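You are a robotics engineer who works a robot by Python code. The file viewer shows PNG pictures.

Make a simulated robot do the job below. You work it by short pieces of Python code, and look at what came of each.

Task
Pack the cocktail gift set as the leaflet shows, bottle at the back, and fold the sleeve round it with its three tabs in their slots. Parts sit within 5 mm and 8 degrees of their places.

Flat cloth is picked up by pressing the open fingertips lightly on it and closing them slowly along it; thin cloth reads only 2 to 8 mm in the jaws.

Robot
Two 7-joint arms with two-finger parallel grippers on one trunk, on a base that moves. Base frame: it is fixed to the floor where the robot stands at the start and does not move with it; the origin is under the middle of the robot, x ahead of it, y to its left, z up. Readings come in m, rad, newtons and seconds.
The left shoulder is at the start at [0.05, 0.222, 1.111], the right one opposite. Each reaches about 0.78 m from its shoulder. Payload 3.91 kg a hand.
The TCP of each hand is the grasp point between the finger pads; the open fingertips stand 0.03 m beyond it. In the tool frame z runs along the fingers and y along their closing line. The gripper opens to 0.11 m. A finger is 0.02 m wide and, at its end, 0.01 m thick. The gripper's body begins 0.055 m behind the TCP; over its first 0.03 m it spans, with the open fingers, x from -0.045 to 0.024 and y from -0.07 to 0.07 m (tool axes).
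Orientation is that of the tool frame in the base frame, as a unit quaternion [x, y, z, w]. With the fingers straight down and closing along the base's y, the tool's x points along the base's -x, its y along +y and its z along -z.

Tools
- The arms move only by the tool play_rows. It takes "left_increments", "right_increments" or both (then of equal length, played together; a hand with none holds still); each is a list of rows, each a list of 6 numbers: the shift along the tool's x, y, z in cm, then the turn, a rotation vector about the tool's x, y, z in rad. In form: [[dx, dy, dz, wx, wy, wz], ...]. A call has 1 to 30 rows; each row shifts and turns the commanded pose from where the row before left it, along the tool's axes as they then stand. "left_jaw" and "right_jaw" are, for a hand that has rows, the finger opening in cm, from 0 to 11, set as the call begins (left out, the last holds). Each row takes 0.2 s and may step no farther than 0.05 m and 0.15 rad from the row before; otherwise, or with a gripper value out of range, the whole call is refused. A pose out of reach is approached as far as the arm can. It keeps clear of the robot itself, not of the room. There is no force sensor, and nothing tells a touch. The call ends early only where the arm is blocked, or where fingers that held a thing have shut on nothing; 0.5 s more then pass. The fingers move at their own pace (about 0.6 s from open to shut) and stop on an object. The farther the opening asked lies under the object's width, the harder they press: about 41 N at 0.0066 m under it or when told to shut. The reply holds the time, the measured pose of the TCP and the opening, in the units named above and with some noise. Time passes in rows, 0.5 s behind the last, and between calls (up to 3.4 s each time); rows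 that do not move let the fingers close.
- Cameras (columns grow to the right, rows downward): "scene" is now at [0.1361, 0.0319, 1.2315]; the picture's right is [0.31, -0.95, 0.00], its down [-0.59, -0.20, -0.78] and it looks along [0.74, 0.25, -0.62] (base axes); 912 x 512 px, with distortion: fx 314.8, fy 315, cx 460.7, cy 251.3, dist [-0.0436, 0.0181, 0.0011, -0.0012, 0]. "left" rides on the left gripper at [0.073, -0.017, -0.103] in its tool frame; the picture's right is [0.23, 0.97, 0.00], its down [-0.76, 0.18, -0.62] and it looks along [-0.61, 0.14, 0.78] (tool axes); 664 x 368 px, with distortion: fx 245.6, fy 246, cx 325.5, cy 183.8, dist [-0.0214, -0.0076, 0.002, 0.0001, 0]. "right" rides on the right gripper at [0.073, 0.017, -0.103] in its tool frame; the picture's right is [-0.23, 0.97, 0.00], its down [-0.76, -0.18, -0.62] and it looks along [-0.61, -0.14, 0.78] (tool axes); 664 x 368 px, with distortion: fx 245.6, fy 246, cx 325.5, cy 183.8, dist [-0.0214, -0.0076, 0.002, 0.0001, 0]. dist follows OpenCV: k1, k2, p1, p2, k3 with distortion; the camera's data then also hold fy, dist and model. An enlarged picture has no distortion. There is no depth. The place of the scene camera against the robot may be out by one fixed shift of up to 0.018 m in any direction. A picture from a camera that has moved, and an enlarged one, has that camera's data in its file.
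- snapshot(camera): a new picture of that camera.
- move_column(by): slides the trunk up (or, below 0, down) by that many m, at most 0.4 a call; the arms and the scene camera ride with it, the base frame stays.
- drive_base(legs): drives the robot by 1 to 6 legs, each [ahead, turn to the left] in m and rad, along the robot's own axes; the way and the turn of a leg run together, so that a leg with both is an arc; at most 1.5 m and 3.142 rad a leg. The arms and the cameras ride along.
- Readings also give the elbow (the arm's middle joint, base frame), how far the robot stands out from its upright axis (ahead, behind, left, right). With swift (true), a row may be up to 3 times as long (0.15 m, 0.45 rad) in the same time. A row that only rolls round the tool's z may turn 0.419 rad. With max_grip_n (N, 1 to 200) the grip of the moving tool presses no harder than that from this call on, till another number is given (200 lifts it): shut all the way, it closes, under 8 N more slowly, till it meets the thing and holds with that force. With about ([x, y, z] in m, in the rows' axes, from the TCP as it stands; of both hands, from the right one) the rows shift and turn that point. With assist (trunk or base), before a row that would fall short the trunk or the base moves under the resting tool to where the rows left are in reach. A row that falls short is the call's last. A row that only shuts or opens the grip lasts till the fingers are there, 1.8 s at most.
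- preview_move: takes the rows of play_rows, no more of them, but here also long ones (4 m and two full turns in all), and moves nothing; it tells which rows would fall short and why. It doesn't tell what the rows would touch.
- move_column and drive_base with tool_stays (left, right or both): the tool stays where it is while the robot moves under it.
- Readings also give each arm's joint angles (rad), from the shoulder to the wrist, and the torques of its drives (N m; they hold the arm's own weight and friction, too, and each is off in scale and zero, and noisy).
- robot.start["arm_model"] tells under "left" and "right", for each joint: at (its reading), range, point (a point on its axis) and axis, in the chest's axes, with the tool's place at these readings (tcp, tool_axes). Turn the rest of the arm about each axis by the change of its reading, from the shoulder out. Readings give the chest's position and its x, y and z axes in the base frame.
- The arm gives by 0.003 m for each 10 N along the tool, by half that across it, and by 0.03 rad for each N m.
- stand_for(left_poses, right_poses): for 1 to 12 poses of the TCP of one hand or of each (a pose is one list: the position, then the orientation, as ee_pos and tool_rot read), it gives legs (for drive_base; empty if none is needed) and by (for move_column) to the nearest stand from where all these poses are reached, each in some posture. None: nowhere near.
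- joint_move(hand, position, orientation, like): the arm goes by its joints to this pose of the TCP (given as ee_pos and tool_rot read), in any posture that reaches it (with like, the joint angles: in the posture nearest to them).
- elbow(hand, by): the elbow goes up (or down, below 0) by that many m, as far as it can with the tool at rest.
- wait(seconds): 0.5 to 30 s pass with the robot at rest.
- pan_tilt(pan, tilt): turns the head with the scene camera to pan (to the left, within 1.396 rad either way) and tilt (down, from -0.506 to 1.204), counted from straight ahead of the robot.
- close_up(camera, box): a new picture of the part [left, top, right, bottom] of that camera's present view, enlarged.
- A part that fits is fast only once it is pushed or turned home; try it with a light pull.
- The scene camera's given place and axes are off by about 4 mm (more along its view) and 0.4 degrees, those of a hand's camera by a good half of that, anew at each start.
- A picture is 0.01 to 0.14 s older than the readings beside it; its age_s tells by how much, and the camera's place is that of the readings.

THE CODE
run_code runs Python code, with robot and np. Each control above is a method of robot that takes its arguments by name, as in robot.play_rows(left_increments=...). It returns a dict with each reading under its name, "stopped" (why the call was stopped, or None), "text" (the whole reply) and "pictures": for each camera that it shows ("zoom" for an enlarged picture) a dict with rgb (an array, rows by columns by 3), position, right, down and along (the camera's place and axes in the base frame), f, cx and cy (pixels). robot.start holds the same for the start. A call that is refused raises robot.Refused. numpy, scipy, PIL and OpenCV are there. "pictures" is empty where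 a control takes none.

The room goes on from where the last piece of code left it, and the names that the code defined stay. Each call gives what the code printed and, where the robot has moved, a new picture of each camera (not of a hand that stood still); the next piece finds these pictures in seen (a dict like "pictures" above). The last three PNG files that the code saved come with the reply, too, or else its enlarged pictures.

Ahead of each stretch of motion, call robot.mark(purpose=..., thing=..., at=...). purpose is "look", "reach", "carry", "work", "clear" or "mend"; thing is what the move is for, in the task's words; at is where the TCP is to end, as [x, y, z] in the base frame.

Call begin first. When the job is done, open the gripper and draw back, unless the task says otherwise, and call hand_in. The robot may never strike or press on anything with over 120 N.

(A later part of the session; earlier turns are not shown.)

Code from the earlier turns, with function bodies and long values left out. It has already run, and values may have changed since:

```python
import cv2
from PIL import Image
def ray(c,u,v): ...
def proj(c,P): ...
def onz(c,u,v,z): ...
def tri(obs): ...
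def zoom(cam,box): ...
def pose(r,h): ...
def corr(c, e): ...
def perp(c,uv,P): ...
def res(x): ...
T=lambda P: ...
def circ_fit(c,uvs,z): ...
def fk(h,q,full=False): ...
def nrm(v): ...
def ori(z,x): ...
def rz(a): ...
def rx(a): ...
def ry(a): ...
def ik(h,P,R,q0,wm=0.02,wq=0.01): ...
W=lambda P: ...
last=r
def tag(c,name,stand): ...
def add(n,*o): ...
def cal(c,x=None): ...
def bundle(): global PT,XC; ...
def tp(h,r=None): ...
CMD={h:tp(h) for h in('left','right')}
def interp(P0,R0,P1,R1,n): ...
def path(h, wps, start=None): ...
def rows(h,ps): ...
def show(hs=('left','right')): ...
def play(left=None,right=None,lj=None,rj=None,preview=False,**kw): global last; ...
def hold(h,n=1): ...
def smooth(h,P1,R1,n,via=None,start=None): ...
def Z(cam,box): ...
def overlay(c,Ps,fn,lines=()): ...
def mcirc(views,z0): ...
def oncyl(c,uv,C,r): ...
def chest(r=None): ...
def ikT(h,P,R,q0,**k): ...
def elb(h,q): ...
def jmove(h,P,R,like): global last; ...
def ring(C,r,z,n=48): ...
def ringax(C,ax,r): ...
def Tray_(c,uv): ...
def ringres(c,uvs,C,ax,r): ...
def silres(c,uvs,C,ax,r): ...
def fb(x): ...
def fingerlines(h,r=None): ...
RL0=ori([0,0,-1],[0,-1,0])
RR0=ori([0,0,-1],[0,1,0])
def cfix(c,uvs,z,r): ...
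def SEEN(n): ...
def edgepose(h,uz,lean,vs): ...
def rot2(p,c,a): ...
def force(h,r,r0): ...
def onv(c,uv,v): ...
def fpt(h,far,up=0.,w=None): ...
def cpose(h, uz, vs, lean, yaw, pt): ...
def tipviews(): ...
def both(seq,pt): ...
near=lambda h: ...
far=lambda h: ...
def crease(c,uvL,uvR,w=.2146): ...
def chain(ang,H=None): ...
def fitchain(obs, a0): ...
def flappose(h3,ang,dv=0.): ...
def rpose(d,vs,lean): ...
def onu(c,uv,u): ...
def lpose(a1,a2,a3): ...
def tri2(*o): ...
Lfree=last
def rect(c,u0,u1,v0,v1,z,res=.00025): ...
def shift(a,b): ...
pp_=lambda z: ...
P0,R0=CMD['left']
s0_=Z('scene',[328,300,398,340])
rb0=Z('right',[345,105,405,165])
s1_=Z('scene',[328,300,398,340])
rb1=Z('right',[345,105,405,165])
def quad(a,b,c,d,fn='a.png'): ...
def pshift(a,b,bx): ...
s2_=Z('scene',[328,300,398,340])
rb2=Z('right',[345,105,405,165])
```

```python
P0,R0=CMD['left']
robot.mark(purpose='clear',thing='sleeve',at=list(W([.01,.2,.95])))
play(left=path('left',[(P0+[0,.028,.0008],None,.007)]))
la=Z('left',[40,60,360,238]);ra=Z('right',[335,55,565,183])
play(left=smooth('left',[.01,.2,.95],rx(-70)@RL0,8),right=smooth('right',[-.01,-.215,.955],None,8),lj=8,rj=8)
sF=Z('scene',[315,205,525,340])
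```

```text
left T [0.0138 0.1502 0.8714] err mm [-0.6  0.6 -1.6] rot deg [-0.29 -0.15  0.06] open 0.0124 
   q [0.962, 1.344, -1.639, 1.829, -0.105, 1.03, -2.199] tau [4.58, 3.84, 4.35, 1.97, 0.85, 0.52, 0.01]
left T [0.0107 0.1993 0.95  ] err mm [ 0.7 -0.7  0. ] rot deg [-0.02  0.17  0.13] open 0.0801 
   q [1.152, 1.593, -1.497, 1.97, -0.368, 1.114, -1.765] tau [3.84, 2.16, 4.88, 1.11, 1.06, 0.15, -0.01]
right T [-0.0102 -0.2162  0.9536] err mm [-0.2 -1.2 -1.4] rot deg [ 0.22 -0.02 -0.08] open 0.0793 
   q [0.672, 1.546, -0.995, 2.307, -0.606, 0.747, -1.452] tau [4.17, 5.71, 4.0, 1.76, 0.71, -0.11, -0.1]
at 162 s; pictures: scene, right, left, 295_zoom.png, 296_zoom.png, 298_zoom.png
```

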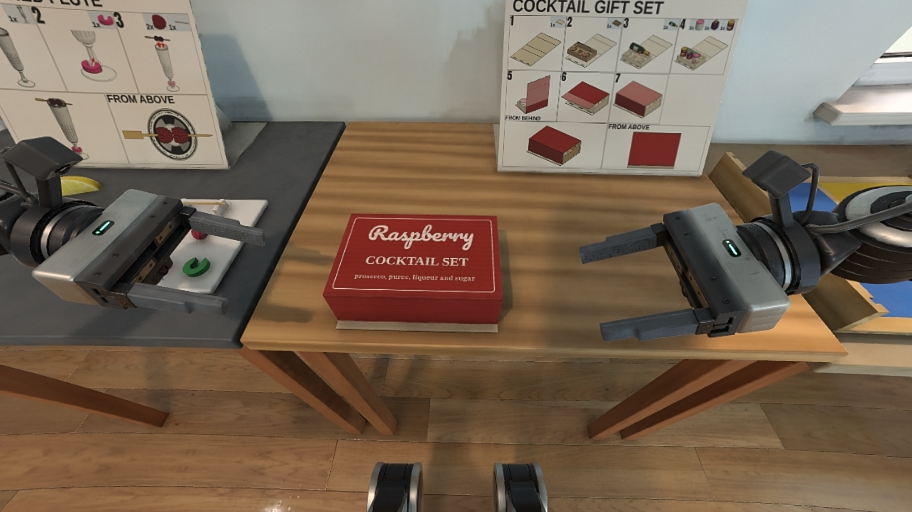

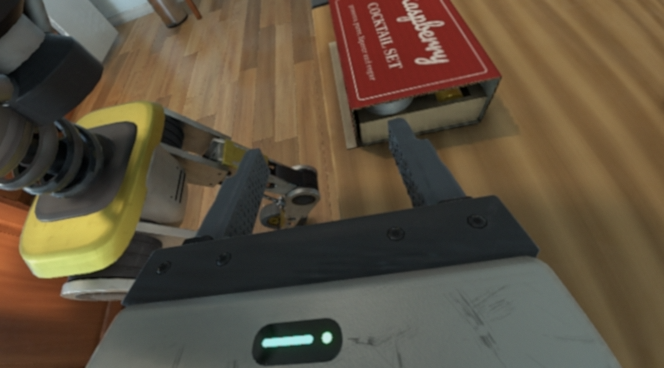

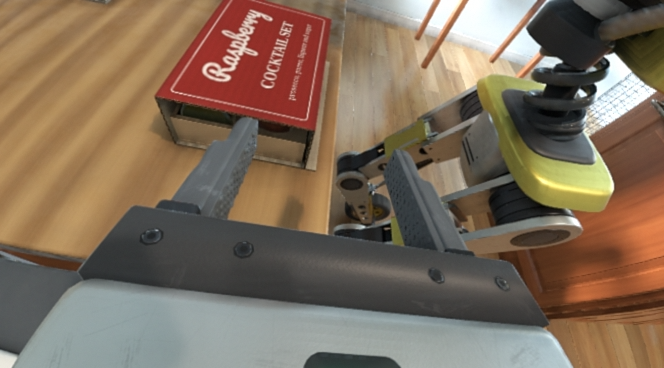

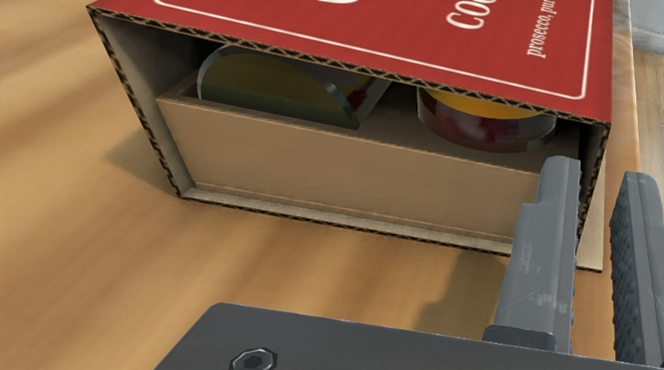

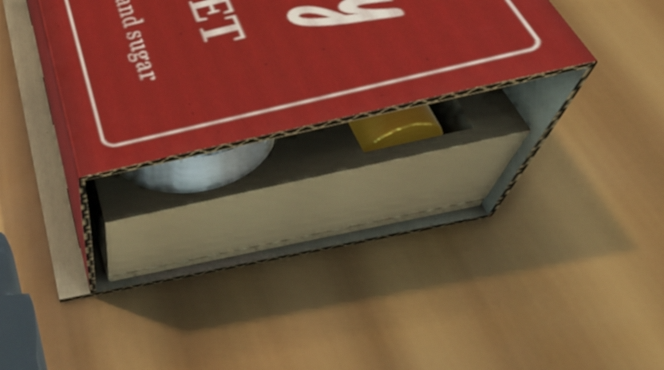

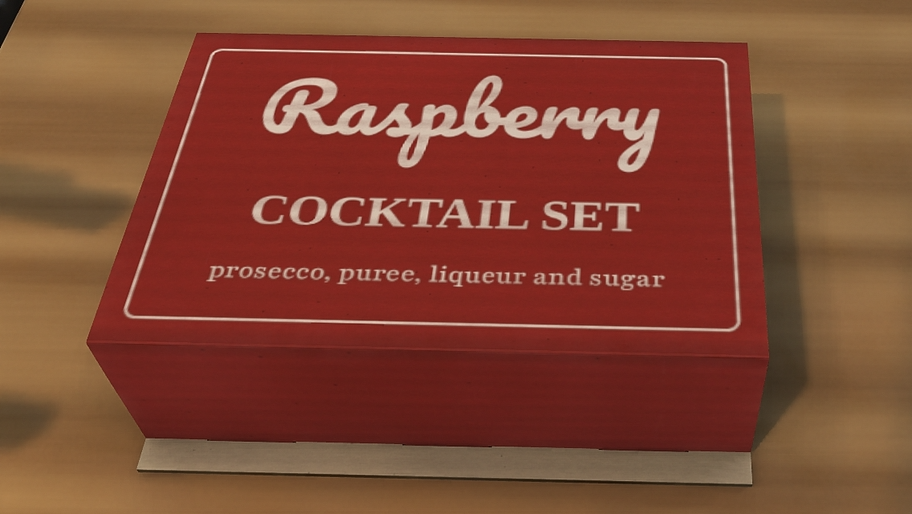

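```python
c=cal(ra);b=T(onz(c,58,299,.823));print('tray corners from base corner',[T(onz(c,*uv,.823))[:2]-b[:2] for uv in [(110,281),(480,205)]])
c=cal(la);print('left gap',T(onz(c,350,224,.823))[1]-T(onz(c,350,213,.823))[1])
pr=[onv(ra,uv,b[1]) for uv in [(494,215),(596,62),(79,178),(90,293)]]
print([round(float(np.degrees(np.arctan2(*(q-p)[::-1]))),1) for p,q in zip(pr,pr[1:])])
a=Z('scene',[328,305,398,340]);b_=Z('scene',[385,305,455,340]);c_=Z('scene',[440,305,510,340]);d=Z('left',[270,80,350,180]);quad(a,b_,c_,d)
```

```text
tray corners from base corner [array([0.0206, 0.0033]), array([0.1517, 0.0033])]
left gap 0.005755217316456729
[91.6, 179.7, -90.4]
at 162 s; pictures: a.png
```

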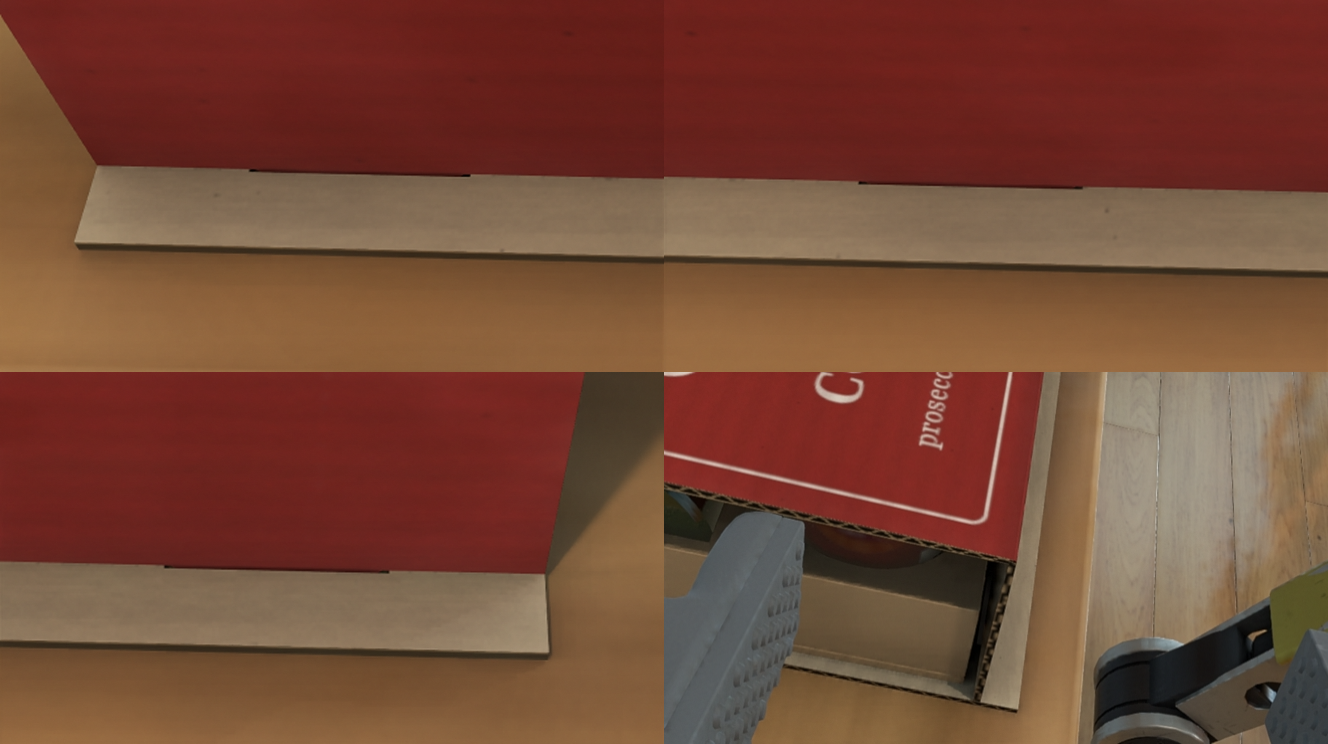

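Request:
hand_in()

```text
Handed in.
```

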